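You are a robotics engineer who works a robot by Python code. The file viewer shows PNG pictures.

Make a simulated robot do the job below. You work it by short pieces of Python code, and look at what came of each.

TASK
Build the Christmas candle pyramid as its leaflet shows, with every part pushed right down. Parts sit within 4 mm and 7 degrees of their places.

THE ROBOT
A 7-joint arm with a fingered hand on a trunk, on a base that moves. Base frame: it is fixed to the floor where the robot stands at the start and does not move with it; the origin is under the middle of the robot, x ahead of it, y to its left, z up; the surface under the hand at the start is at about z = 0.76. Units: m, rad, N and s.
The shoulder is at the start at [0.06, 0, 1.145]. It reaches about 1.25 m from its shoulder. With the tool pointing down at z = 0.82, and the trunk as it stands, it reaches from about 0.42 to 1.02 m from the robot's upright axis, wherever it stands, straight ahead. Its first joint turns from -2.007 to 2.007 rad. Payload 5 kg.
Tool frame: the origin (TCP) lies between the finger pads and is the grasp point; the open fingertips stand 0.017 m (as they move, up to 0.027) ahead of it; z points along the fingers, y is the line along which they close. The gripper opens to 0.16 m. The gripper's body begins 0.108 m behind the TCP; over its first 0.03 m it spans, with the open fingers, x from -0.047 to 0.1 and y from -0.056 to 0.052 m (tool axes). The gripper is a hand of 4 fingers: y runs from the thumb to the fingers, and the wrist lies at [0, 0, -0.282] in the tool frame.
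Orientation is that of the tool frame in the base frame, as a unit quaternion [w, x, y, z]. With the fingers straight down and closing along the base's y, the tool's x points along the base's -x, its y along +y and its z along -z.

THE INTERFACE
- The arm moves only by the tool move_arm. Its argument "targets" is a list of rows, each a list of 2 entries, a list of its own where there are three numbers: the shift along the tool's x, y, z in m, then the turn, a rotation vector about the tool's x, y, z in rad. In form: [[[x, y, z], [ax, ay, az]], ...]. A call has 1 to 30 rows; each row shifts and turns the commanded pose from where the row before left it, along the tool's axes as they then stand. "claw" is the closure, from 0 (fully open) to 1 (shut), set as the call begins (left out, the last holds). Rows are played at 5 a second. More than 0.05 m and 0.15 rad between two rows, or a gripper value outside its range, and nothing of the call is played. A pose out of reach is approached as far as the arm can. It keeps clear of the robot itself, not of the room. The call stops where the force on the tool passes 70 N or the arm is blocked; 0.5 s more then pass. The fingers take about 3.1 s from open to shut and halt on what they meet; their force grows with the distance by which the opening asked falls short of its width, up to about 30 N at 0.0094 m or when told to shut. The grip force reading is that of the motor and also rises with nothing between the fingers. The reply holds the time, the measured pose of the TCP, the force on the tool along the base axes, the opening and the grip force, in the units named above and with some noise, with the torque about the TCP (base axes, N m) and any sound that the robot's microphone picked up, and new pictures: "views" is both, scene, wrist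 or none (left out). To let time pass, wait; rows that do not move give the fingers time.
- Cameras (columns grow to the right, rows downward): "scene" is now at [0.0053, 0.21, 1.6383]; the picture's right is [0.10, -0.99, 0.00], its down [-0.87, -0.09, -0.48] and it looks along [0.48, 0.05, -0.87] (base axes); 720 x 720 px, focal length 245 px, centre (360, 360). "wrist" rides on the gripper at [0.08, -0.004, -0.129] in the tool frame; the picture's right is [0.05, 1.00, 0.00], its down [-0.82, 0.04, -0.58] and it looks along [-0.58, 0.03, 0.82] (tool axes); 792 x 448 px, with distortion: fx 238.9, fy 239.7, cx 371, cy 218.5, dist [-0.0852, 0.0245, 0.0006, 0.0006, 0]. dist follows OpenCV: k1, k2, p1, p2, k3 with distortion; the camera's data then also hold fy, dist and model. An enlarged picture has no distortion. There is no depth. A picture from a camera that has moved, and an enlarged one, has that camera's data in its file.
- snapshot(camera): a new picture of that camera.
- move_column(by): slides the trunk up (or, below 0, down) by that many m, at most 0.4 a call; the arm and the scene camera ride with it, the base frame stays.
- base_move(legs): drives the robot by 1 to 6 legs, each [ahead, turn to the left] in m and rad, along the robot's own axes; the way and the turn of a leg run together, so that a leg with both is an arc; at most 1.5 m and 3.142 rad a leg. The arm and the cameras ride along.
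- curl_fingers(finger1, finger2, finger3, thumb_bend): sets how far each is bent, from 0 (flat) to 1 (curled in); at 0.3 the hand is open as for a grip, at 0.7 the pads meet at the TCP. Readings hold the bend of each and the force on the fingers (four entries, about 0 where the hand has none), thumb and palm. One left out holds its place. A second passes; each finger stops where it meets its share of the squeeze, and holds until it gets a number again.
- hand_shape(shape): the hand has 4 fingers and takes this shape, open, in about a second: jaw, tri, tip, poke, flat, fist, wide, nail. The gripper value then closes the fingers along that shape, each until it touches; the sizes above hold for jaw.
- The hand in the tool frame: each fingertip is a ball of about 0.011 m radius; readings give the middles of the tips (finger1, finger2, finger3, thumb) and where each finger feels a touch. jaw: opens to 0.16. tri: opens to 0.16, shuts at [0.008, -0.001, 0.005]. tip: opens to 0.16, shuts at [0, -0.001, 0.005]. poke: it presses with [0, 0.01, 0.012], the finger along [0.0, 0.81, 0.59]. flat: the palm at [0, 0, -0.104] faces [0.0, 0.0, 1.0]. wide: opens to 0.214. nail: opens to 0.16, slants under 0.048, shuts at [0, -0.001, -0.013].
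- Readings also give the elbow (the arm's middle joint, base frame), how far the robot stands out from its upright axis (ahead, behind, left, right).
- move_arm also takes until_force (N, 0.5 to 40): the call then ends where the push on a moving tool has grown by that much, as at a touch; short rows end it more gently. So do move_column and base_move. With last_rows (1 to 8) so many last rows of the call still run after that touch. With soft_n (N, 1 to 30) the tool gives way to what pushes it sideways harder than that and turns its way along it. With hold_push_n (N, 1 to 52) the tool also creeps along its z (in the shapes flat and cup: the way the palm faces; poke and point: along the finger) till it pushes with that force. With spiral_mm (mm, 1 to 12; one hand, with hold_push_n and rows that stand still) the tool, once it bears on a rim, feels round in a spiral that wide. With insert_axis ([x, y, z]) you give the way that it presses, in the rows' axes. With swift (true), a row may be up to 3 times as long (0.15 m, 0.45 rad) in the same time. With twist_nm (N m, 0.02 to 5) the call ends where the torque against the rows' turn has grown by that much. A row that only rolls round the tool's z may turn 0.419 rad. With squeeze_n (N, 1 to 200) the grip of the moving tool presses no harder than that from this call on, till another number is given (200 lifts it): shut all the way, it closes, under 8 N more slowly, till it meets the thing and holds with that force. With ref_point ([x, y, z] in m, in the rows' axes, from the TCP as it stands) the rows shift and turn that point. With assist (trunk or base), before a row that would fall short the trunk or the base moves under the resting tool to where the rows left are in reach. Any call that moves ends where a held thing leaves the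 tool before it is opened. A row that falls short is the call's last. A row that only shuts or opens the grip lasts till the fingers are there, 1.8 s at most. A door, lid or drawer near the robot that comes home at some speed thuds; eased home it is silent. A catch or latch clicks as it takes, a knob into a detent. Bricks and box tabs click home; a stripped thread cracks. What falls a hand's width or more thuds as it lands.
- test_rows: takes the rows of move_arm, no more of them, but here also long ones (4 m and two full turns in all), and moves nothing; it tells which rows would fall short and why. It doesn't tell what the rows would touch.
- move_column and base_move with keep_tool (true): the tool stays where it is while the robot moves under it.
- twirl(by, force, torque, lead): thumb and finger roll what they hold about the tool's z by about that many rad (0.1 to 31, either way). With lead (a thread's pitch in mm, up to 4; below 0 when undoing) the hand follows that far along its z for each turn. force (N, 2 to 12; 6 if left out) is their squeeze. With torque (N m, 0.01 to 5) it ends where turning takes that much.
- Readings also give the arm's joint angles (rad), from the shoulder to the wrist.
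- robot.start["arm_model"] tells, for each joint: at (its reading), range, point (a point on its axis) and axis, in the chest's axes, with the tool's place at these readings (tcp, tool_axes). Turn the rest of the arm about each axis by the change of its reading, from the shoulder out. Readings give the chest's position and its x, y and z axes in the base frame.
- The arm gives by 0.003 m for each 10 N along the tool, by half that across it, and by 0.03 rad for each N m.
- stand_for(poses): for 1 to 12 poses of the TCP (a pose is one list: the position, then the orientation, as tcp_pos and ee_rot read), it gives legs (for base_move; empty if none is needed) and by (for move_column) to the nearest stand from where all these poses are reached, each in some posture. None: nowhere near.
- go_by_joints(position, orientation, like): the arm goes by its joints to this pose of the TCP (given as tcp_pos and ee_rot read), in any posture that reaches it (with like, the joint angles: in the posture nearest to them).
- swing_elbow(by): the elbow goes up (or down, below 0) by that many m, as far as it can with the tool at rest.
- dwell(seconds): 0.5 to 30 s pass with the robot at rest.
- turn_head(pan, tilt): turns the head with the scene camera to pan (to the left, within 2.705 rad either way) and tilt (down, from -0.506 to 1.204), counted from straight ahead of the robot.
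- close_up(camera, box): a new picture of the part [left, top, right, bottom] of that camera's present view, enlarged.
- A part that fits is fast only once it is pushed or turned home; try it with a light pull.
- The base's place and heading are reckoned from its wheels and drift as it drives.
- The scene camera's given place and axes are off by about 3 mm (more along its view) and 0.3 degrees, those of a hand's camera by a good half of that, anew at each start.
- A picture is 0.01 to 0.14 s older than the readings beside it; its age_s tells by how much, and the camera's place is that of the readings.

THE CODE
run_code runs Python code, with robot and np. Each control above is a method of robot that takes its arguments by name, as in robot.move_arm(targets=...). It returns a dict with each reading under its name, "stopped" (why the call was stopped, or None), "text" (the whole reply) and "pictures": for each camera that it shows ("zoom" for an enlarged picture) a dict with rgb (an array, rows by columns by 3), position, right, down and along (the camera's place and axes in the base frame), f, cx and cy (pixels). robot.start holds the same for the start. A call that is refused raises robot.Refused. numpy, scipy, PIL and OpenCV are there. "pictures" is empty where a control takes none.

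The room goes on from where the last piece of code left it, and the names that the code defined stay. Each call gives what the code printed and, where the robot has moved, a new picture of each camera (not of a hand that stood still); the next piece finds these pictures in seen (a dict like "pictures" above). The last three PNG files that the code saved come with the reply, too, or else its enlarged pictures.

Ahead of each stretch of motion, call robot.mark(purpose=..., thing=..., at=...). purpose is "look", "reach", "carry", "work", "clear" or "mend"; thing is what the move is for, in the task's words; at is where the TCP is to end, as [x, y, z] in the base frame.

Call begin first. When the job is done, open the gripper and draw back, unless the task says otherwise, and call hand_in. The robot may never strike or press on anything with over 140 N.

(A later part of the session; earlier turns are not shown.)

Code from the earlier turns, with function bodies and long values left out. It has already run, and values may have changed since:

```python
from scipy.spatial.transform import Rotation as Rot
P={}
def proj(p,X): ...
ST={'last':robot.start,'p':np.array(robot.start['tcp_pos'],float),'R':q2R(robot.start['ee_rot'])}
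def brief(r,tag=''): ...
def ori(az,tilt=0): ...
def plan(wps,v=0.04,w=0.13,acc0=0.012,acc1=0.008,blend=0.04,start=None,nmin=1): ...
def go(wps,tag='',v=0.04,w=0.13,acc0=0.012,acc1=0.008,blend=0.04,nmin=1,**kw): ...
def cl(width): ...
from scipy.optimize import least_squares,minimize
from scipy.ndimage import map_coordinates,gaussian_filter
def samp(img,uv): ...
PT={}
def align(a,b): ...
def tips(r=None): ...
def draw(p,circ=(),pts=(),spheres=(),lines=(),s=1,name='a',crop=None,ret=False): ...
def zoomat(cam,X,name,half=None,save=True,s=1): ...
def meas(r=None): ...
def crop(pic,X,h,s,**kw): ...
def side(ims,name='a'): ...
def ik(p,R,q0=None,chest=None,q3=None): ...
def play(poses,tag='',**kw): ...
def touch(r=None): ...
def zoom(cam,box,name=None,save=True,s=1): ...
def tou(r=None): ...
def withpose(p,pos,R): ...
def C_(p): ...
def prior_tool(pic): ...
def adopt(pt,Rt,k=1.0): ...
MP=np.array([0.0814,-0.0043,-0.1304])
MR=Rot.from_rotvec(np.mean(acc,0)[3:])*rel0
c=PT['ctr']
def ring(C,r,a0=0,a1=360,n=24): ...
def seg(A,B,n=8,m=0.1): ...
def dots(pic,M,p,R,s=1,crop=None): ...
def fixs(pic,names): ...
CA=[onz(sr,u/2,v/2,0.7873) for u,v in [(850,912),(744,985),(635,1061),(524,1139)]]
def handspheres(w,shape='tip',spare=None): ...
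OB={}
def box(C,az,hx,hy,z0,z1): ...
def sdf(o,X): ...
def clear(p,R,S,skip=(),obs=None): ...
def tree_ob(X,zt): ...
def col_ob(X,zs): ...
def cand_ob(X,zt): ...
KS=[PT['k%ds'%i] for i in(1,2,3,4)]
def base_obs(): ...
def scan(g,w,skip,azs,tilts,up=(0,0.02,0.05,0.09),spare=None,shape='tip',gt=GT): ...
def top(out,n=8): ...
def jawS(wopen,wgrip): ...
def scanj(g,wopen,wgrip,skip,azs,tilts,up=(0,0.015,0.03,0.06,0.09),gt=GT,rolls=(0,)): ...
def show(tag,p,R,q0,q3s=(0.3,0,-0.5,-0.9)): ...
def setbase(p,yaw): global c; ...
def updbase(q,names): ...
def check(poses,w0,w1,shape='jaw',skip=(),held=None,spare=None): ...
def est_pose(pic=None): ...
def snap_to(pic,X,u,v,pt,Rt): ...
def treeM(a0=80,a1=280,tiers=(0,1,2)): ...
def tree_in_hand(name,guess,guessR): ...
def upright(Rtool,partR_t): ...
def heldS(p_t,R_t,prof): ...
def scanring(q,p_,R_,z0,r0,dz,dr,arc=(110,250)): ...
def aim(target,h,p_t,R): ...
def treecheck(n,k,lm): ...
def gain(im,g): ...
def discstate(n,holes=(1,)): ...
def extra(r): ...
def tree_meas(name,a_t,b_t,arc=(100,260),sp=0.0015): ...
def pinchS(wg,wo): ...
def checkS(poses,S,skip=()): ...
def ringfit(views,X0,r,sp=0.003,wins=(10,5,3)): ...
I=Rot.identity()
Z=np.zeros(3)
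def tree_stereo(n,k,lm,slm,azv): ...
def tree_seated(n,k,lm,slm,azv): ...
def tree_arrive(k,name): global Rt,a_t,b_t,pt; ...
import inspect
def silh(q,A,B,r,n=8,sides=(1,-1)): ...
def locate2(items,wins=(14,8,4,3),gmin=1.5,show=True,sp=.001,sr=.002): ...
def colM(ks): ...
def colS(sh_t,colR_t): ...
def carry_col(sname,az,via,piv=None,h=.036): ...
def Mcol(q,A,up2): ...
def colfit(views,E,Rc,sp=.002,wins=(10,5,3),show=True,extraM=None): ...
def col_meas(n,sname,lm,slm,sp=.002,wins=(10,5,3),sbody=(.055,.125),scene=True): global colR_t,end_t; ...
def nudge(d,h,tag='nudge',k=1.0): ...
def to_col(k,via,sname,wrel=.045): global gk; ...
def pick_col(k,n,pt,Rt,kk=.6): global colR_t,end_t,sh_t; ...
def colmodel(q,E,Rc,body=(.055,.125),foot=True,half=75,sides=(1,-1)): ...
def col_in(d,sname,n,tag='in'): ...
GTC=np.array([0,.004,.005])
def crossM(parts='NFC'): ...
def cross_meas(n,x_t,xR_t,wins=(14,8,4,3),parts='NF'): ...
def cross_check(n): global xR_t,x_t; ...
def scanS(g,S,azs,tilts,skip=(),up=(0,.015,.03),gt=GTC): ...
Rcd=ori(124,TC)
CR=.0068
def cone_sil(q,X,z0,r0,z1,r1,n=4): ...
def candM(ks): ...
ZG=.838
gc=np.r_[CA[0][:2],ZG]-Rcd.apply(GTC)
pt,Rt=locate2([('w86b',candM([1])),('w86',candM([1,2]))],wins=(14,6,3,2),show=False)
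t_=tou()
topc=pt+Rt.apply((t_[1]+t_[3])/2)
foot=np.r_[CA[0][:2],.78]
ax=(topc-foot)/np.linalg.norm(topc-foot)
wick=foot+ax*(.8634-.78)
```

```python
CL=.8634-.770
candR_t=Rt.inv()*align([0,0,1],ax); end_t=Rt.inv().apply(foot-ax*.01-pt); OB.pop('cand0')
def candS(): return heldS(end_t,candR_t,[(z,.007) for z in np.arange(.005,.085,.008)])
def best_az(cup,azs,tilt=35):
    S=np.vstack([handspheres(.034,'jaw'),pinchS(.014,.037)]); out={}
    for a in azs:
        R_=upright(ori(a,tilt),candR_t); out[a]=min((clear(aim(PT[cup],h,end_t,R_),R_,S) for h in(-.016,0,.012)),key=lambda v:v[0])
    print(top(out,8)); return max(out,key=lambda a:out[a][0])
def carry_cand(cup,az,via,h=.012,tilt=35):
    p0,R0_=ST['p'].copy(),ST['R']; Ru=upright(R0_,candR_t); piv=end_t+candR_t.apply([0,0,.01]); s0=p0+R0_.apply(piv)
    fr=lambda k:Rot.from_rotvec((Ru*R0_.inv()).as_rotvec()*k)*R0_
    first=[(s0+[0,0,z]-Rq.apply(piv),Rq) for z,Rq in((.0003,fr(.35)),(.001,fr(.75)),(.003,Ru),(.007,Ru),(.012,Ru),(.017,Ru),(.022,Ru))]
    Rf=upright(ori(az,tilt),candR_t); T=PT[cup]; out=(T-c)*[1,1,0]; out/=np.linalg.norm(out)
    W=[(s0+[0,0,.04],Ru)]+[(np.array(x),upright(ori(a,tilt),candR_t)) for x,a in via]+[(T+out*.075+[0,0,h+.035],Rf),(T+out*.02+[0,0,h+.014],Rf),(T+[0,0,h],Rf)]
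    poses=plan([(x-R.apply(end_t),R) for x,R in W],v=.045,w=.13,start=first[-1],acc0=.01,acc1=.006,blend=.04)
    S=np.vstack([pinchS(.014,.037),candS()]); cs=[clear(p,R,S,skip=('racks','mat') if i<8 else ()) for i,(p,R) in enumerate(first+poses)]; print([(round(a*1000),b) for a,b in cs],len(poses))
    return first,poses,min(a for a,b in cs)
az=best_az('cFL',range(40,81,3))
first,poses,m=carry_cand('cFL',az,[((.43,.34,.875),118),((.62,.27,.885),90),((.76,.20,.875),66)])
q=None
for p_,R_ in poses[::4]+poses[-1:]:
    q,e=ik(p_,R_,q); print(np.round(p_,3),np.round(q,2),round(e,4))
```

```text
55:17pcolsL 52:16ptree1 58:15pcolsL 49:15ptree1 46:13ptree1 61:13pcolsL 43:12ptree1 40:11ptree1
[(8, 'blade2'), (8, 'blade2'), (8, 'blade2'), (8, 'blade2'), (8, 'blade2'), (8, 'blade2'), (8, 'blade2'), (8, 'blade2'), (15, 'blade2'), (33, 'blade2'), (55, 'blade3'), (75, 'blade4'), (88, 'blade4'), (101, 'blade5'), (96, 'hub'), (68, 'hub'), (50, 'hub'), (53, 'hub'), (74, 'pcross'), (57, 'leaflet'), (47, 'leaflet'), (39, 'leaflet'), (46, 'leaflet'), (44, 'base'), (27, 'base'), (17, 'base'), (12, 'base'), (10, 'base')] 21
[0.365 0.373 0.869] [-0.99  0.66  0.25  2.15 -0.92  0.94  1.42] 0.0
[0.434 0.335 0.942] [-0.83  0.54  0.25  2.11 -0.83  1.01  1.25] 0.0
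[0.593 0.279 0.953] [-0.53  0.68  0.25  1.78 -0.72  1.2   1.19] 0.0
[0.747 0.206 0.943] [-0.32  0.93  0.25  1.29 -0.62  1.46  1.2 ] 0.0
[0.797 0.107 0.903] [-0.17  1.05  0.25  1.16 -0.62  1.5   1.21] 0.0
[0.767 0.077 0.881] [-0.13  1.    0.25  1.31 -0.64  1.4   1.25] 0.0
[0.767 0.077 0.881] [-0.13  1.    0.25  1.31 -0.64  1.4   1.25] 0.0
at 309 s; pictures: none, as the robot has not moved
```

```python
robot.mark(purpose='carry',thing='candle',at=(poses[-1][0]-[0,0,.028]).tolist())
r=play(first,'lift',until_force=4)
if not r['stopped'] and r['finger forces'][1]>7:
    r=play(poses,'carry'); print(touch())
    T=PT['cFL']; zoomat('wrist',T+[0,0,.012],'w87b',save=False); zoom('wrist',[230,60,510,218],'w87c',save=False); zoom('wrist',[318,175,450,250],'w87d',save=False); zoomat('scene',c+[0,0,0.05],'s87',save=False)
    side([draw('w87b',ret=True),draw('w87d',ret=True)],'b'); side([draw('w87c',ret=True),crop('s87',T+[0,0,.04],300,4)])
```

```text
lift t 310.4 tcp [0.3663 0.373  0.863 ] err_mm [ 2.   0.1 -0.6] rot_mrad [-3.  2. -3.] F [0.5, 0.5, 0.4] Tq [-0.01, 0.0, -0.03] w 0.0336 gf 9.1 ff [0.1, 9.4, 0.0, 0.1, 9.3, 0.1] stop None
carry t 314.9 tcp [0.7664 0.0772 0.8805] err_mm [-0.5 -0.2 -0. ] rot_mrad [-7. -2.  3.] F [0.0, 1.0, 0.8] Tq [0.05, 0.01, 0.03] w 0.0336 gf 9.6 ff [0.0, 9.6, 0.1, 0.0, 9.4, 0.1] stop None
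 [-, [0.0001, 0.0148, 0.0039], -, [0.0001, 0.001, 0.0041]]
at 315 s; pictures: scene, wrist, b.png, a.png
```

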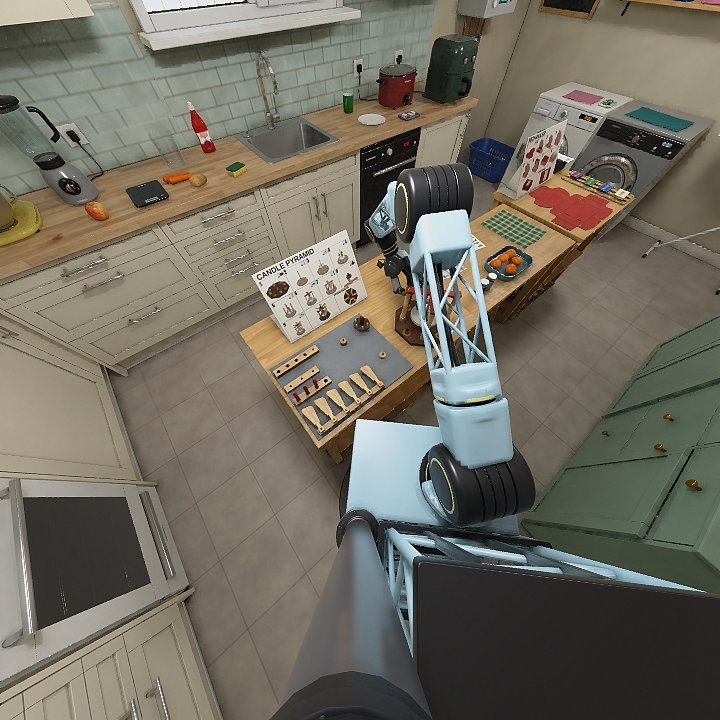

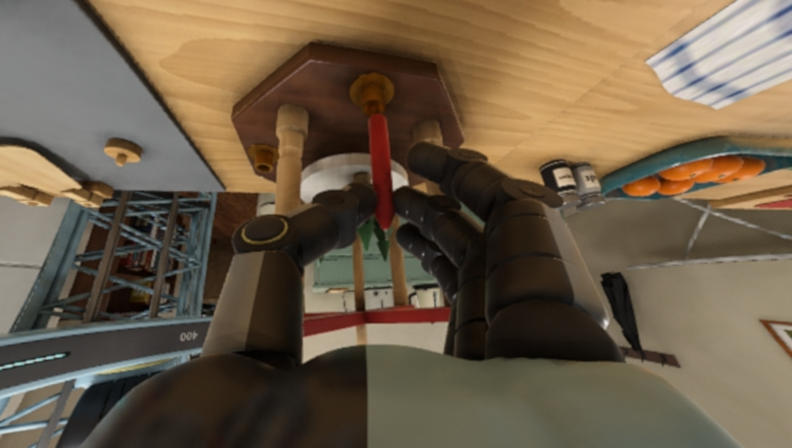

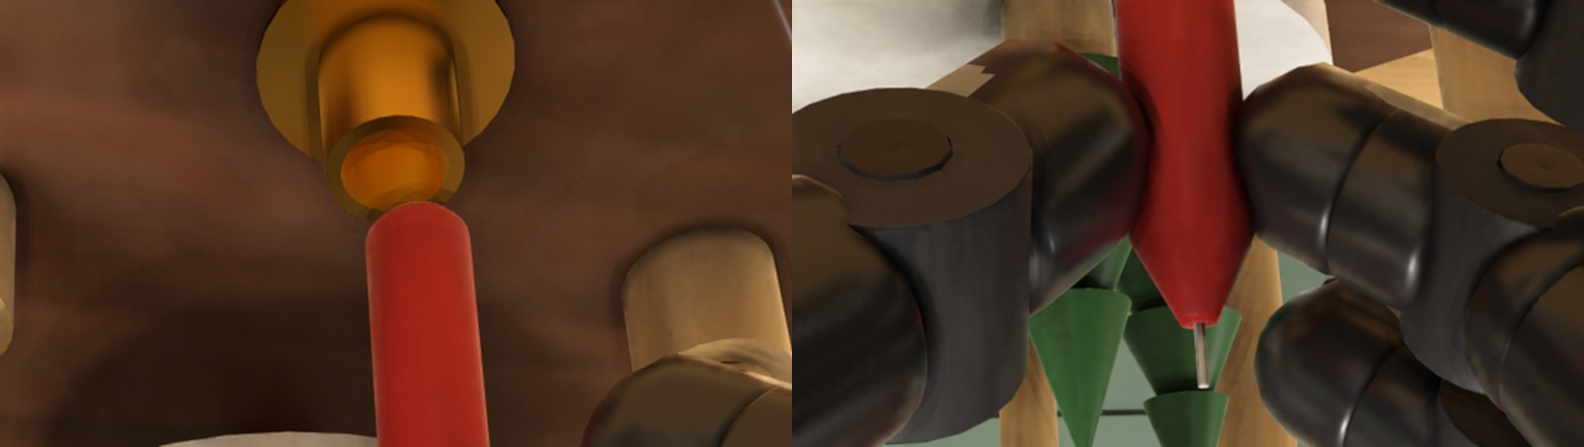

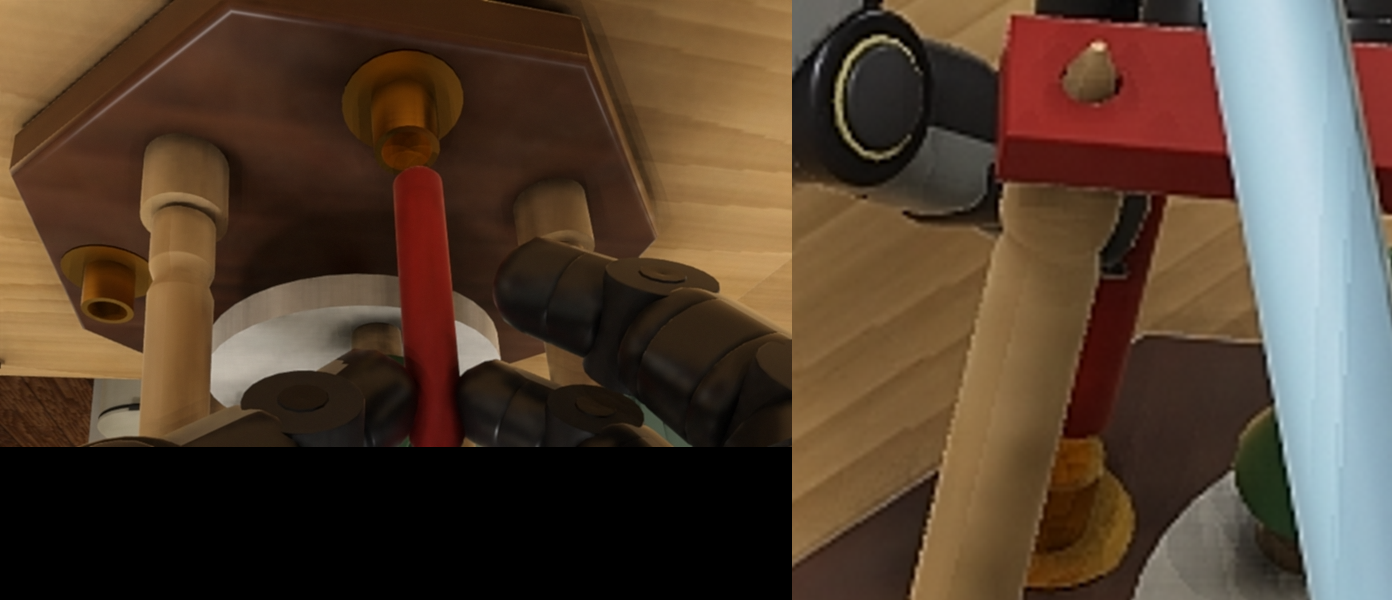

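```python
q=P['w58c']; T=PT['cFL']
print('inner',scanring(q,T,I,0,.0071,.0006,.0005,arc=(0,350)),'outer',scanring(q,T,I,0,.0093,.0006,.0008,arc=(0,350)),'saucer',scanring(q,T,I,-.015,.018,.003,.0015,arc=(0,350)))
q=P['w71c']; print('inner',scanring(q,T,I,0,.0071,.0006,.0005,arc=(0,350)),'outer',scanring(q,T,I,0,.0093,.0006,.0008,arc=(0,350)),'saucer',scanring(q,T,I,-.015,.018,.003,.0015,arc=(0,350)))
```

```text
inner [9.2348 0.0002 0.0071] outer [ 5.8545 -0.0002  0.0095] saucer [ 7.2233 -0.017   0.018 ]
inner [5.7821 0.0002 0.0071] outer [4.2603 0.0002 0.0095] saucer [ 4.3249 -0.0166  0.018 ]
at 315 s; pictures: none, as the robot has not moved
```

```python
def azto(q,X): return np.rad2deg(np.arctan2(*(q['position']-X)[[1,0]]))
def cupM(k,half=180,saucer=True):
    def fn(q):
        T=PT[k]; a=azto(q,T)
        M=[ring(T,.0071,a-half,a+half,20),ring(T,.0095,a-half,a+half,20)]+silh(q,T-[0,0,.007],T-[0,0,.001],.0095,3)
        if saucer: M+=[ring(T-[0,0,.017],.018,a-85,a+85,16)]
        return M
    return fn
def sockM(k):
    def fn(q):
        T=PT[k]; a=azto(q,T); return silh(q,T-[0,0,.018],T-[0,0,.002],.013,4)+[ring(T,.013,a-70,a+70,8),ring(T-[0,0,.021],.013,a-70,a+70,8)]
    return fn
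def both(*f): return lambda q: sum([g(q) for g in f],[])
none=lambda q:[ring(c,.001,n=2)]
def locate3(items,extra_pics=(),**kw):
    pt,Rt=locate2(items,show=False,**kw)
    for pic in extra_pics: P[pic]=withpose(P[pic],pt+Rt.apply(MP),Rt*MR)
    return pt,Rt
itw=[('w87b',cupM('cFL',120)),('w87c',both(cupM('cNL'),sockM('sL'),sockM('sF')))]
pt,Rt=locate3(itw,['w87d'],wins=(12,6,3,2))
print(fixs('s87',['cNL']))
E0=pt+Rt.apply(end_t); Rc=Rt*candR_t
def candmodel(q,E,Rc,body=(.003,.045),foot=75,top=False,sides=(1,-1),arc=None):
    ql=dict(position=Rc.inv().apply(q['position']-E)); a=np.rad2deg(np.arctan2(ql['position'][1],ql['position'][0]))
    M=silh(ql,[0,0,body[0]],[0,0,body[1]],CR,10,sides) if body else []
    if foot: M+=[ring([0,0,0],CR,*((a-foot,a+foot) if arc is None else (a+arc[0],a+arc[1])),20)]
    if top: M+=silh(ql,[0,0,CL-.0045],[0,0,CL-.001],.0006,3)+[ring([0,0,CL],.0006,n=8)]
    return M
def showM(pic,M,E,Rc,extraM,s,ctr,h=200): return dots(pic,[(E+Rc.apply(m[0]),m[1]) for m in M]+extraM,Z,I,s=s,crop=(ctr,h))
side([showM('w87b',candmodel(P['w87b'],E0,Rc),E0,Rc,cupM('cFL')(P['w87b']),2,T+[0,0,.005]),showM('w87d',candmodel(P['w87d'],E0,Rc,body=(.05,.075),foot=0,top=True),E0,Rc,[],1.5,E0+[0,0,.08]),showM('s87',candmodel(P['s87'],E0,Rc),E0,Rc,cupM('cFL')(P['s87']),6,T+[0,0,.008]),dots('w87c',itw[1][1](P['w87c']),Z,I,s=.7)])
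```

```text
fit n [53, 110] of [62, 110] med px 0.29
true [0.7675 0.0782 0.8809] -reading [1.1 1.  0.4] -cmd [0.6 0.8 0.4] [-8. -3.  2.]
[[-0.2, 0.5]]
at 315 s; pictures: a.png
```

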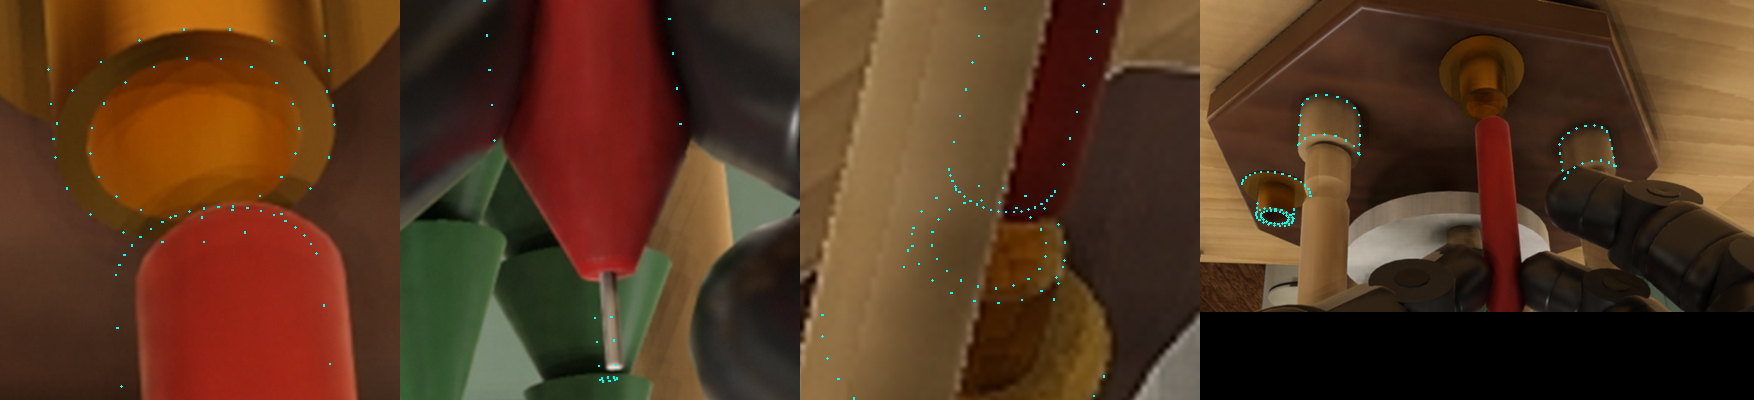

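```python
def fitgen(fn,x0,extra_res,wins=(14,8,4,3),gmin=1.5,verbose=True,xs=1e-3):
    """fn(x)->[(camera,[(points,tangents)..] in base frame)]; extra_res(x)->residuals in sigmas"""
    x=np.array(x0,float); imgs=[gaussian_filter(q['rgb'].astype(float),(.8,.8,0)) for q,_ in fn(x)]
    st=lambda M,i:np.vstack([m[i] for m in M])
    for win in wins:
        E=[]
        for (q,M),img in zip(fn(x),imgs):
            X,Tn=st(M,0),st(M,1);H,W=img.shape[:2]; uv=np.atleast_2d(proj(q,X)); t=np.atleast_2d(proj(q,X+Tn*1e-4))-uv; t/=np.linalg.norm(t,axis=1)[:,None]; nr=np.c_[-t[:,1],t[:,0]]
            w=max(2.0,win*min(1,q['f']/np.linalg.norm(X[0]-q['position'])/4000)); ss=np.arange(-w,w+.01,.25); keep=[];tg=[]
            for i in range(len(X)):
                if not(w+2<uv[i,0]<W-w-2 and w+2<uv[i,1]<H-w-2): continue
                g=gaussian_filter(np.linalg.norm(np.gradient(samp(img,uv[i]+np.outer(ss,nr[i])),axis=0),axis=1)*4,1.5); j=np.argmax(g*(1-0.3*(ss/w)**2))
                if 0<j<len(ss)-1 and g[j]>gmin: keep.append(i);tg.append(uv[i]+nr[i]*ss[j])
            E.append((np.array(keep,int),nr[keep],np.array(tg).reshape(-1,2)))
        def ed(x): return [((np.atleast_2d(proj(q,st(M,0)))[k]-tg)*nr).sum(1)/0.5 for (q,M),(k,nr,tg) in zip(fn(x),E)]
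        def f(x):
            e=np.concatenate(ed(x)); return np.r_[np.sign(e)*np.sqrt(np.log1p(e*e)),extra_res(x)]
        s=least_squares(f,x,x_scale=xs,diff_step=None);x=s.x
    if verbose: print('fit n',[len(e[0]) for e in E],'med px',[round(float(np.median(np.abs(e)))*.5,2) if len(e) else None for e in ed(x)])
    return x
def candfit(views,E0,Rc0,grip,sL=1e-5,sr=1e-6,wins=(16,8,4,3),sE=.003,sg=.0005):
    def un(x): return E0+x[:3],align([0,0,1],Rc0.apply([0,0,1])+np.r_[x[3:5]/.07,0]),CL+x[5],CR+x[6]
    def model(q,x,body=(.003,.045),foot=50,top=False,sides=(1,-1),arc=None):
        E,Rc,L,r_=un(x); up=Rc.apply([0,0,1]); a=azto(q,E)
        M=silh(q,E+up*body[0],E+up*body[1],r_,10,sides) if body else []
        if foot: m=ring([0,0,0],r_,*((a-foot,a+foot) if arc is None else (a+arc[0],a+arc[1])),16); M+=[(E+Rc.apply(m[0]),Rc.apply(m[1]))]
        if top: M+=silh(q,E+up*(L-.0045),E+up*(L-.001),.0006,3)+[ring(E+up*L,.0006,a+120,a+240,5),ring(E+up*(L-.0060),.0019,a+140,a+220,2)][:1]
        return M
    def ex(x):
        E,Rc,L,r_=un(x); g=Rc.inv().apply(grip-E); return np.r_[x[:3]/sE,g[:2]/sg,x[5]/sL,x[6]/sr]
    fn=lambda x:[(C_(pic),model(C_(pic),x,**kw)) for pic,kw in views]
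    x=fitgen(fn,np.zeros(7),ex,wins); E,Rc,L,r_=un(x); print('L',round(L,4),'r',round(r_,5),'grip off axis',np.round(1000*Rc.inv().apply(grip-E),1))
    return E,Rc,L,r_,fn(x)
q=P['s87']; a_,b_=silh(q,E0,E0+[0,0,.05],CR); RIGHT=(1,) if proj(q,a_[0])[0,0]>proj(q,b_[0])[0,0] else (-1,)
t_=tou(); grip=pt+Rt.apply((t_[1]+t_[3])/2)
E,Rc,L,r_,V=candfit([('w87b',{}),('w87d',dict(body=(.045,.058),foot=0,top=True)),('s87',dict(body=(.003,.04),sides=RIGHT,arc=(10,70)))],E0+[0,-.0013,0],Rc,grip,sL=.004,sr=.0003)
print(np.round(1000*(E-T),1),Rc.apply([0,0,1]))
side([dots('w87b',V[0][1],Z,I,s=2,crop=(E,200)),dots('w87d',V[1][1],Z,I,s=1.2,crop=(E+[0,0,.075],250)),dots('s87',V[2][1]+cupM('cFL')(P['s87']),Z,I,s=6,crop=(E,200))])
```

```text
fit n [30, 26, 26] med px [0.47, 0.33, 0.26]
L 0.0942 r 0.00698 grip off axis [ 0.3  0.8 68.4]
[ 1.3 -2.1 10.9] [-0.0048  0.0297  0.9995]
at 315 s; pictures: a.png
```

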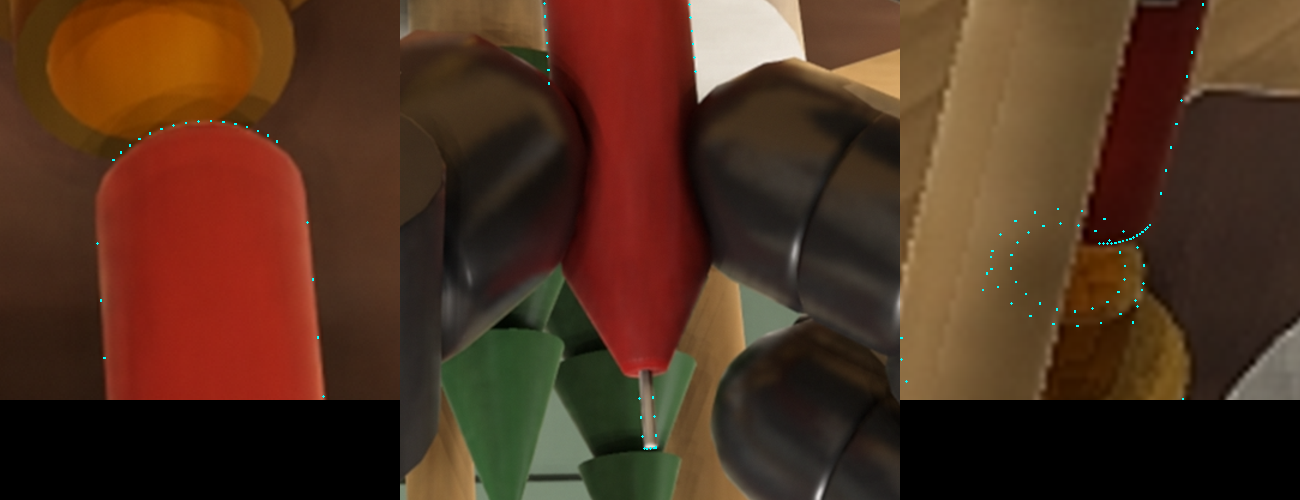

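```python
q=P['w87b']; a=azto(q,E)
for arc in((a-45,a+45),(a-70,a+70)): print(scanring(q,E,Rc,-.0005,.0064,.0015,.0008,arc=arc))
im=crop('w87b',E,330,6); side([im.point(lambda v:int(min(255,(v/255)**1.0*330))),dots('w87b',[ring([0,0,-.0006],.0062,a-80,a+80,14),ring([0,0,.0015],.007,a-90,a+90,14)],E,Rc,s=6,crop=(E,330))])
```

```text
[ 5.9868 -0.001   0.006 ]
[ 6.3909 -0.0002  0.0067]
at 315 s; pictures: a.png
```

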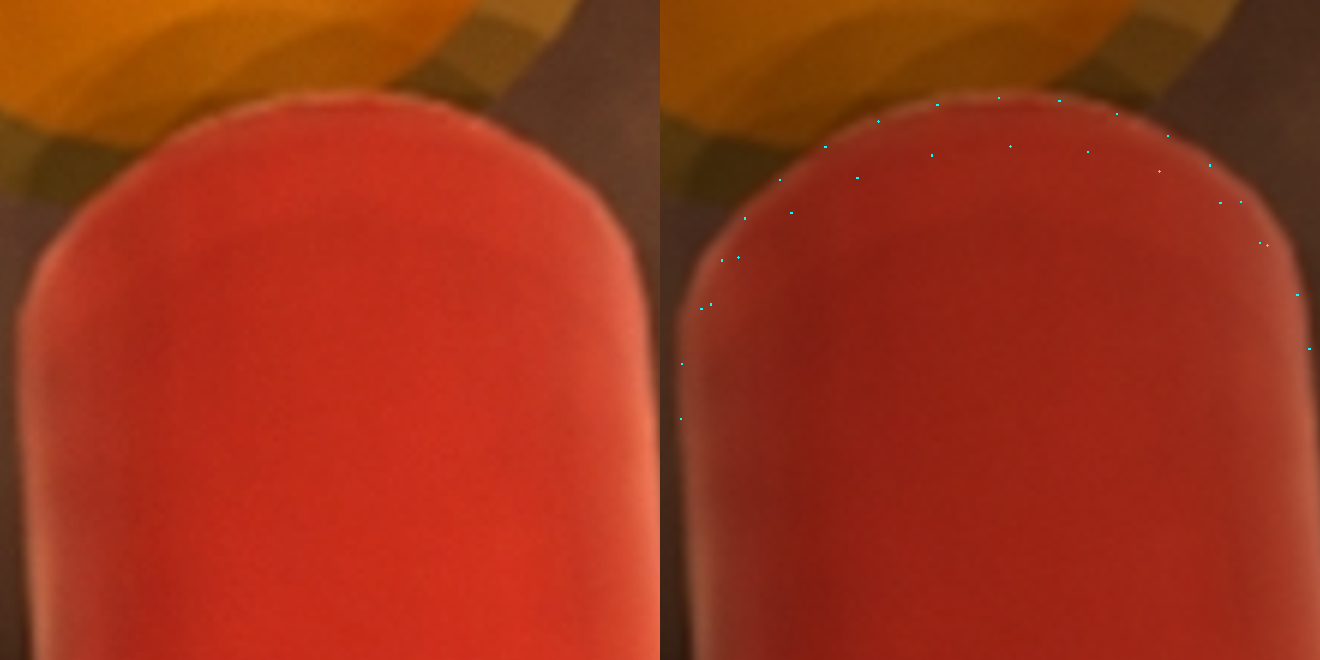

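```python
CR=.007; FR=.0053; CL=.096
exec(inspect.getsource(candfit).replace("m=ring([0,0,0],r_,","m=ring([0,0,0],FR,").replace("body=(.003,.045),foot=50","body=(.007,.047),foot=35"))
E,Rc,L,r_,V=candfit([('w87b',{}),('w87d',dict(body=(.047,.060),foot=0,top=True)),('s87',dict(body=(.007,.042),sides=RIGHT,arc=(0,50)))],E-Rc.apply([0,0,.002]),Rc,grip,sL=.002,sr=.00005,wins=(8,4,3))
print(np.round(1000*(E-T),1),Rc.apply([0,0,1])); CL=float(L)
end_t=Rt.inv().apply(E-pt); candR_t=Rt.inv()*Rc
def cand_meas(n,cup,lmc,slm=None,sview=None,wins=(10,5,3),sE=.001,half=75):
    global end_t,candR_t
    T=PT[cup]; zoomat('wrist',T+[0,0,.012],'w%sb'%n,save=False); zoom('wrist',[230,60,510,218],'w%sc'%n,save=False); zoom('wrist',[318,175,450,250],'w%sd'%n,save=False); zoomat('scene',c+[0,0,0.05],'s%s'%n,save=False)
    pt,Rt=locate3([('w%sb'%n,cupM(cup,half)),('w%sc'%n,lmc)],['w%sd'%n],wins=(12,6,3,2))
    t_=tou(); grip=pt+Rt.apply((t_[1]+t_[3])/2); E0=pt+Rt.apply(end_t)
    views=[('w%sb'%n,{}),('w%sd'%n,dict(body=(.047,.060),foot=0,top=True))]
    if sview is not None: print(fixs('s%s'%n,slm)); views+=[('s%s'%n,sview)]
    E,Rc,L,r_,V=candfit(views,E0,Rt*candR_t,grip,sL=.0002,sr=.00003,wins=wins,sE=sE)
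    print('end vs model',np.round(1000*(E-E0),1),'END-CUP',np.round(1000*(E-T),1),'up',np.round(Rc.apply([0,0,1]),4))
    sv=V[2][1] if sview is not None else silh(C_('s%s'%n),E,E+[0,0,.07],CR)
    side([dots('w%sb'%n,V[0][1]+cupM(cup)(P['w%sb'%n]),Z,I,s=2,crop=(E,200)),dots('w%sd'%n,V[1][1],Z,I,s=1,crop=(E+[0,0,.075],200)),dots('s%s'%n,sv+cupM(cup)(C_('s%s'%n)),Z,I,s=4,crop=(E+[0,0,.015],200)),dots('w%sc'%n,lmc(P['w%sc'%n]),Z,I,s=.8)])
    end_t=Rt.inv().apply(E-pt); candR_t=Rt.inv()*Rc
    return E-T,pt,Rt
def cand_near(cup,pt,Rt,k=.7,h=.0025):
    adopt(pt,Rt,k); Rn=upright(ST['R'],candR_t)
    return go([(aim(PT[cup],h,end_t,Rn),Rn)],'near',v=0.005,w=.04,acc0=.003,acc1=.002)
cand_near('cFL',pt,Rt)
d,pt,Rt=cand_meas(88,'cFL',both(cupM('cNL'),sockM('sL'),sockM('sF')),['cNL'],dict(body=(.007,.042),sides=RIGHT,foot=0))
```

```text
fit n [29, 26, 26] med px [0.24, 0.32, 0.02]
L 0.0962 r 0.007 grip off axis [ 0.3  0.9 70.5]
[ 1.2 -2.4  8.9] [-0.0031  0.0327  0.9995]
near t 316.1 tcp [0.7667 0.0753 0.8758] err_mm [ 0.1 -2.9  1. ] rot_mrad [ 3.  3. -7.] F [-0.2, 0.1, -0.9] Tq [0.03, 0.02, -0.02] w 0.0336 gf 9.4 ff [0.0, 9.5, 0.0, 0.1, 9.5, 0.0] stop None
fit n [41, 97] of [62, 110] med px 0.31
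true [0.7664 0.0759 0.8765] -reading [-0.3  0.6  0.7] -cmd [-0.2 -2.4  1.7] [ 26. -12.  -9.]
[[0.6, 0.3]]
fit n [33, 26, 10] med px [0.2, 0.87, 0.84]
L 0.096 r 0.00697 grip off axis [-0.7 -0.6 69.4]
end vs model [0.3 0.5 0.6] END-CUP [0.9 0.  4.7] up [-0.0077 -0.0182  0.9998]
at 316 s; pictures: scene, wrist, a.png
```

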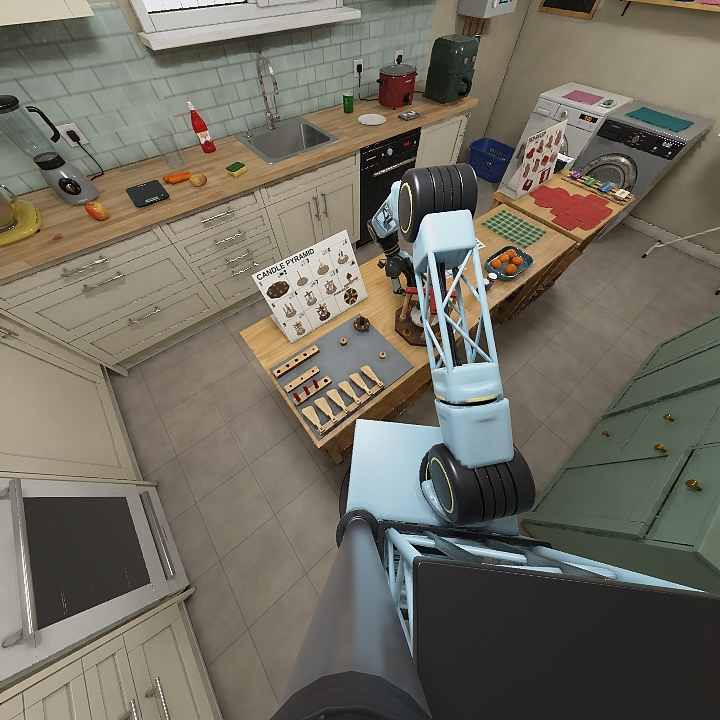

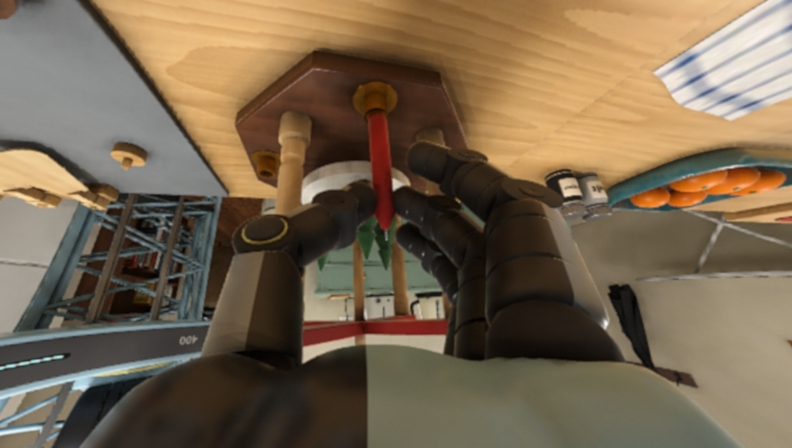

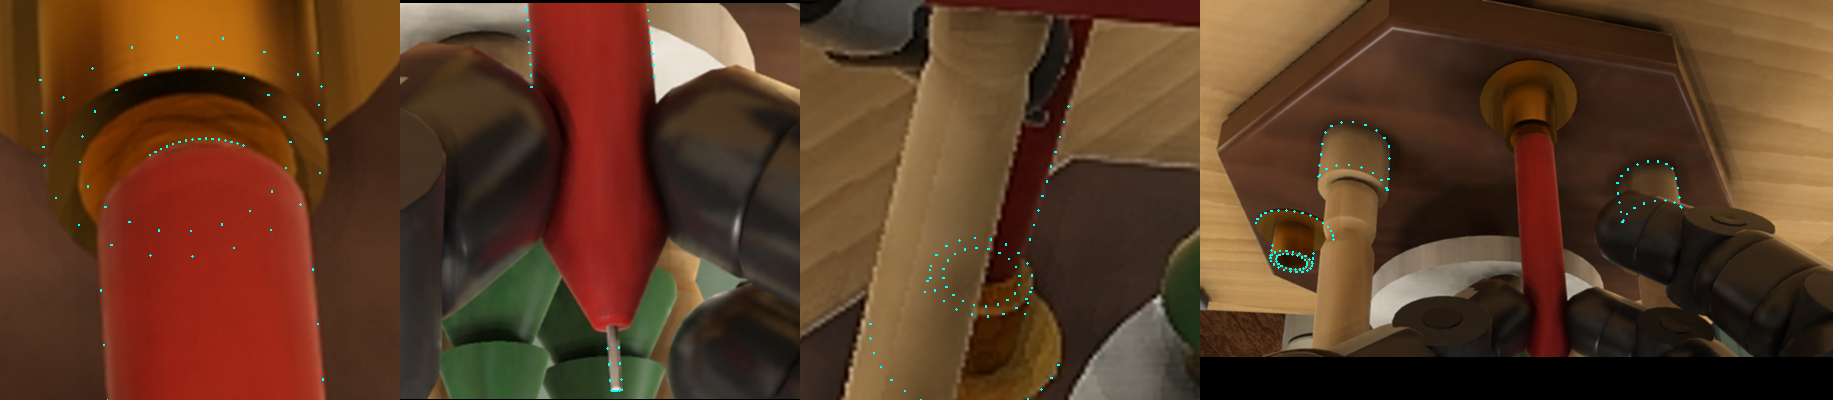

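```python
def edge_score(V,imgs):
    s=0;n=0
    for (q,M),img in zip(V,imgs):
        X=np.vstack([m[0] for m in M]);Tn=np.vstack([m[1] for m in M]);H,W=img.shape[:2]
        uv=np.atleast_2d(proj(q,X)); t=np.atleast_2d(proj(q,X+Tn*1e-4))-uv; t/=np.linalg.norm(t,axis=1)[:,None]; nr=np.c_[-t[:,1],t[:,0]]
        ok=(uv[:,0]>4)&(uv[:,0]<W-4)&(uv[:,1]>4)&(uv[:,1]<H-4); w=max(1,2*q['f']/1434)
        if ok.any(): s+=np.sqrt(np.linalg.norm(samp(img,uv[ok]+nr[ok]*w)-samp(img,uv[ok]-nr[ok]*w),axis=1)).sum(); n+=ok.sum()
    return s/max(n,1)
def locate3(items,extra_pics=(),wins=(5,3,2),sp=.001,sr=.002,rng=.0035):
    p,R=prior_tool(items[0][0]) if not P[items[0][0]].get('fixed') else meas()
    p=p+[.0003,.0007,0]
    def cam(pic,x): Rt=Rot.from_rotvec(x[3:])*R; return withpose(P[pic],p+x[:3]+Rt.apply(MP),Rt*MR)
    Ms=[fn(cam(pic,np.zeros(6))) for pic,fn in items]
    fn=lambda x:[(cam(pic,x),M) for (pic,_),M in zip(items,Ms)]
    imgs=[gaussian_filter(P[pic]['rgb'].astype(float),(1.2,1.2,0)) for pic,_ in items]
    q=cam(items[0][0],np.zeros(6)); v=np.vstack([m[0] for m in Ms[0]]).mean(0)-q['position']; v/=np.linalg.norm(v); e1=np.cross(v,q['down']);e1/=np.linalg.norm(e1);e2=np.cross(v,e1)
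    g=np.arange(-rng,rng+1e-9,.00035); best=max((edge_score(fn(np.r_[a*e1+b*e2,0,0,0]),imgs),a,b) for a in g for b in g)
    x=fitgen(fn,np.r_[best[1]*e1+best[2]*e2,0,0,0],lambda x:np.r_[x[:3]/sp,x[3:]/sr]*1.5,wins)
    pt,Rt=p+x[:3],Rot.from_rotvec(x[3:])*R
    for pic in [i[0] for i in items]+list(extra_pics): P[pic]=cam(pic,x)
    print('true',pt,'-reading',np.round(1000*(pt-meas()[0]),1),'-cmd',np.round(1000*(pt-ST['p']),1),np.round(1000*(Rt*ST['R'].inv()).as_rotvec()))
    return pt,Rt
exec(inspect.getsource(cand_meas).replace(",wins=(12,6,3,2))",")"))
d,pt,Rt=cand_meas(88,'cFL',both(cupM('cNL'),sockM('sL'),sockM('sF')),['cNL'],dict(body=(.007,.042),sides=RIGHT,foot=0))
```

```text
fit n [51, 102] med px [0.61, 0.25]
true [0.7676 0.0778 0.8746] -reading [ 0.9  2.5 -1.2] -cmd [ 1.  -0.4 -0.2] [ 4.  2. -8.]
[[0.6, 0.3]]
fit n [33, 26, 10] med px [0.24, 0.64, 0.51]
L 0.096 r 0.00699 grip off axis [-0.1  0.3 69.8]
end vs model [-0.2 -0.3 -0.4] END-CUP [1.  0.1 2.5] up [ 0.0013 -0.005   1.    ]
at 316 s; pictures: a.png
```

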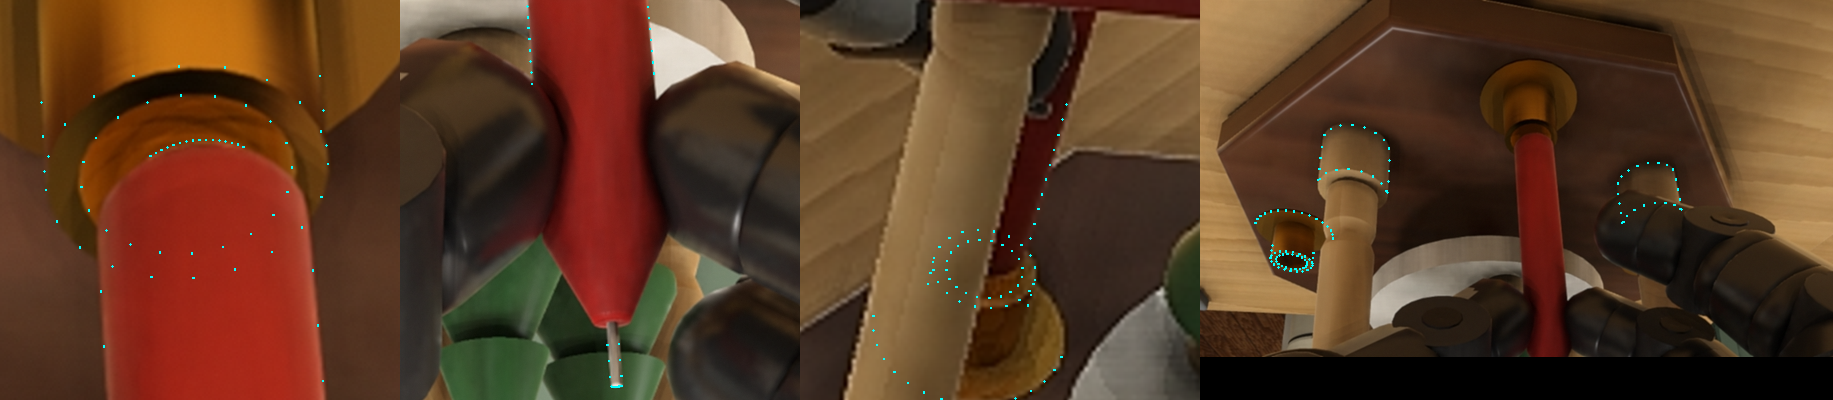

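```python
def cand_in(d,cup,n,F=4):
    p0=ST['p'].copy(); R0_=ST['R']; m=np.array([-d[0],-d[1],0]); h=d[2]
    poses=[(p0+m*.65+[0,0,-max(0,h-.0015)*.4],R0_),(p0+m+[0,0,-max(0,h-.001)],R0_)]+[(p0+m+[0,0,-h-z],R0_) for z in(.0005,.002,.004,.006,.0085,.0115,.014,.016,.0175,.019,.0205,.022)]
    r=play(poses,'in',until_force=F); print('depth',round(1000*(p0[2]-ST['p'][2]-h),1),touch(),extra(r))
    T=PT[cup]; zoomat('wrist',T+[0,0,.012],'w%sb'%n,save=False); zoom('wrist',[318,175,450,250],'w%sd'%n,save=False); zoomat('scene',c+[0,0,0.05],'s%s'%n,save=False)
    side([crop('w%sb'%n,T,200,2),draw('w%sd'%n,ret=True),crop('s%s'%n,T+[0,0,.015],200,4)])
cand_in(d,'cFL',89)
```

```text
in t 319.6 tcp [0.7653 0.0764 0.8543] err_mm [-0.3 -1.8  0. ] rot_mrad [ 4.  1. -7.] F [0.0, 0.2, 1.3] Tq [-0.02, -0.02, -0.01] w 0.0332 gf 10.4 ff [0.0, 10.2, 0.0, 0.0, 10.1, 0.0] stop stopped in row 14: the force on the tool changed by as much as was asked; the commanded pose now lies on the row's line, as far along as the tool got
depth 17.9  [-, [0.0, 0.0149, 0.0056], -, [0.0, 0.0011, 0.0044]] []
at 320 s; pictures: scene, wrist, a.png
```

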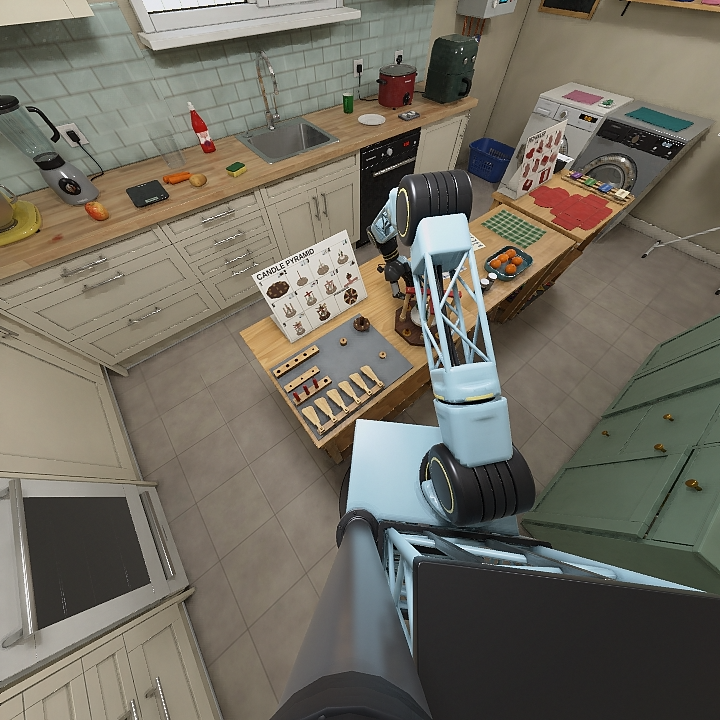

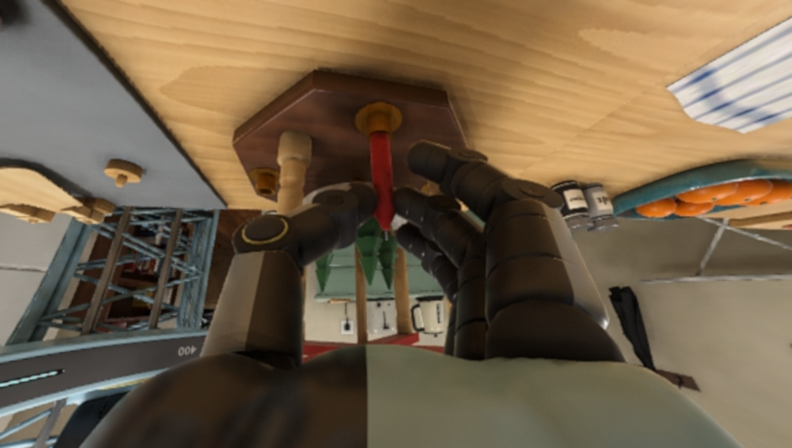

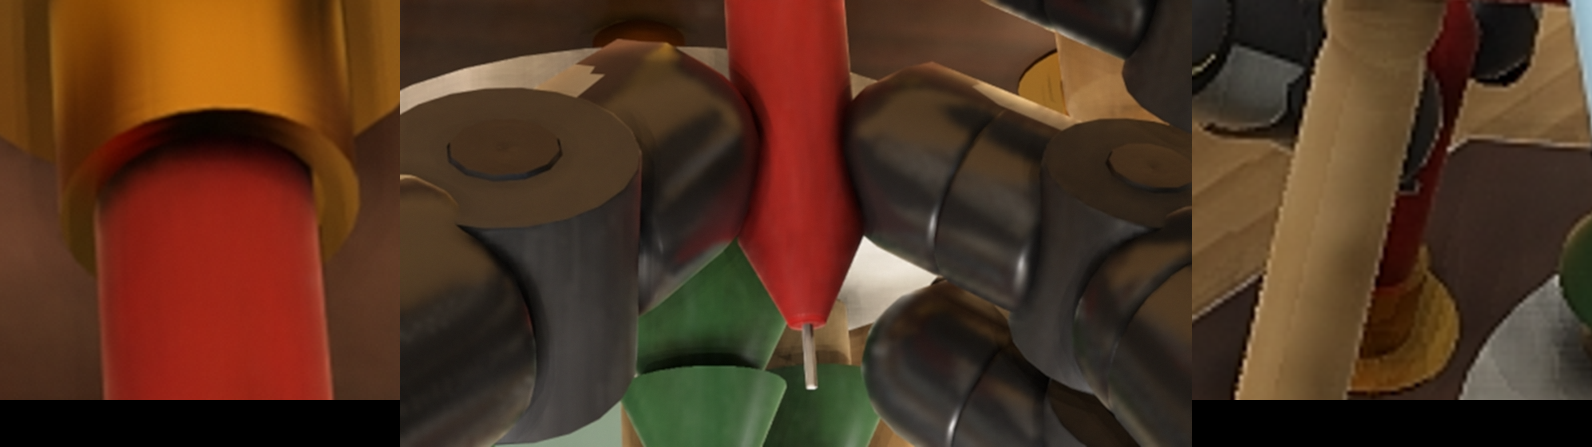

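```python
def leave_cup(cup,via,goal,wrel=.042,wnext=.037):
    p0=ST['p'].copy(); R0_=ST['R']; t_=tou(); yo=(t_[1][1]+t_[3][1])/2+.0007; sy=R0_.apply([0,yo,0])*.6
    out=R0_.apply([1,0,0])*[1,1,0]; out/=np.linalg.norm(out)
    OB['pcand'+cup]=cand_ob(PT[cup],.7821+CL)
    rel=[(p0+[0,0,.0003],R0_),(p0+[0,0,.0008],R0_),(p0+sy*.5+out*.001+[0,0,.002],R0_),(p0+sy+out*.004+[0,0,.005],R0_)]
    wps=[(p0+sy+out*.065+[0,0,.055],R0_)]+[(np.array(x),R) for x,R in via]+goal
    poses=plan(wps,v=.048,w=.145,start=rel[-1],acc0=.008,blend=.04)
    cs=[clear(p,R,handspheres(wrel if i<6 else wnext,'jaw')) for i,(p,R) in enumerate(rel+poses)]; print([(round(a*1000),b) for a,b in cs],len(poses))
    return rel,poses,min(a for a,b in cs[4:])
gc=np.r_[CA[1][:2],ZG]-Rcd.apply(GTC)
rel,poses,m=leave_cup('cFL',[((.74,.21,.95),ori(68,33)),((.45,.34,.955),ori(112,33))],[(gc+[0,0,.07],Rcd),(gc+[0,0,.035],Rcd)])
assert m>.005
robot.mark(purpose='clear',thing='candle',at=poses[3][0].tolist())
play(rel,'release',claw=cl(.042))
robot.mark(purpose='reach',thing='candle',at=gc.tolist())
play(poses,'to candle1',claw=cl(.038))
zoom('wrist',[240,20,500,227],'w90',save=False); zoom('wrist',[300,125,432,200],'w90b',save=False)
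def candM(ks):
    def fn(q):
        M=[]
        for k in ks:
            X=np.r_[CA[k][:2],0]; M+=silh(q,X+[0,0,.832],X+[0,0,.845],CR,4)+silh(q,X+[0,0,.859],X+[0,0,.8625],.0006,2)+[ring(X+[0,0,.8634],.0006,azto(q,X)+120,azto(q,X)+240,5)]
        return M
    return fn
rackM=lambda ks:(lambda q:[ring(CA[k],.0075,azto(q,CA[k])-60,azto(q,CA[k])+60,8) for k in ks])
it_=[('w90b',candM([1,2])),('w90',both(candM([2,3]),lambda q:[ring(np.r_[KS[j][:2],.79],.0074) for j in(0,1)]))]
pt,Rt=locate3(it_); side([dots(pic,fn(P[pic]),Z,I) for pic,fn in it_])
```

```text
[(4, 'pcandcFL'), (4, 'pcandcFL'), (7, 'pcandcFL'), (10, 'pcandcFL'), (11, 'pcandcFL'), (13, 'pcandcFL'), (21, 'pcandcFL'), (40, 'pcandcFL'), (48, 'leaflet'), (58, 'leaflet'), (63, 'pcross'), (78, 'pcross'), (86, 'hub'), (87, 'hub'), (109, 'hub'), (136, 'blade5'), (132, 'blade4'), (112, 'cand1'), (75, 'cand1'), (47, 'cand1'), (29, 'cand1'), (19, 'cand1'), (15, 'cand1'), (12, 'cand1')] 20
release t 322.0 tcp [0.7716 0.0752 0.8588] err_mm [-0.8 -3.2 -0.9] rot_mrad [ 3.  3. -7.] F [0.5, 0.1, -0.1] Tq [0.0, 0.01, 0.03] w 0.0434 gf 0.0 ff [0.0, 0.1, 0.1, 0.0, 0.0, 0.1] stop None
to candle1 t 326.5 tcp [0.3408 0.4032 0.8781] err_mm [-0.5 -1.2  1. ] rot_mrad [ 4. -1.  1.] F [-0.5, -0.8, -0.2] Tq [-0.02, -0.02, -0.02] w 0.039 gf 0.0 ff [0.0, 0.0, 0.0, 0.0, 0.0, 0.0] stop None
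fit n [26, 53] med px [0.41, 0.27]
true [0.3419 0.4047 0.8782] -reading [1.1 1.5 0.1] -cmd [0.6 0.3 1.1] [ 1.  0. -2.]
at 327 s; pictures: scene, wrist, a.png
```

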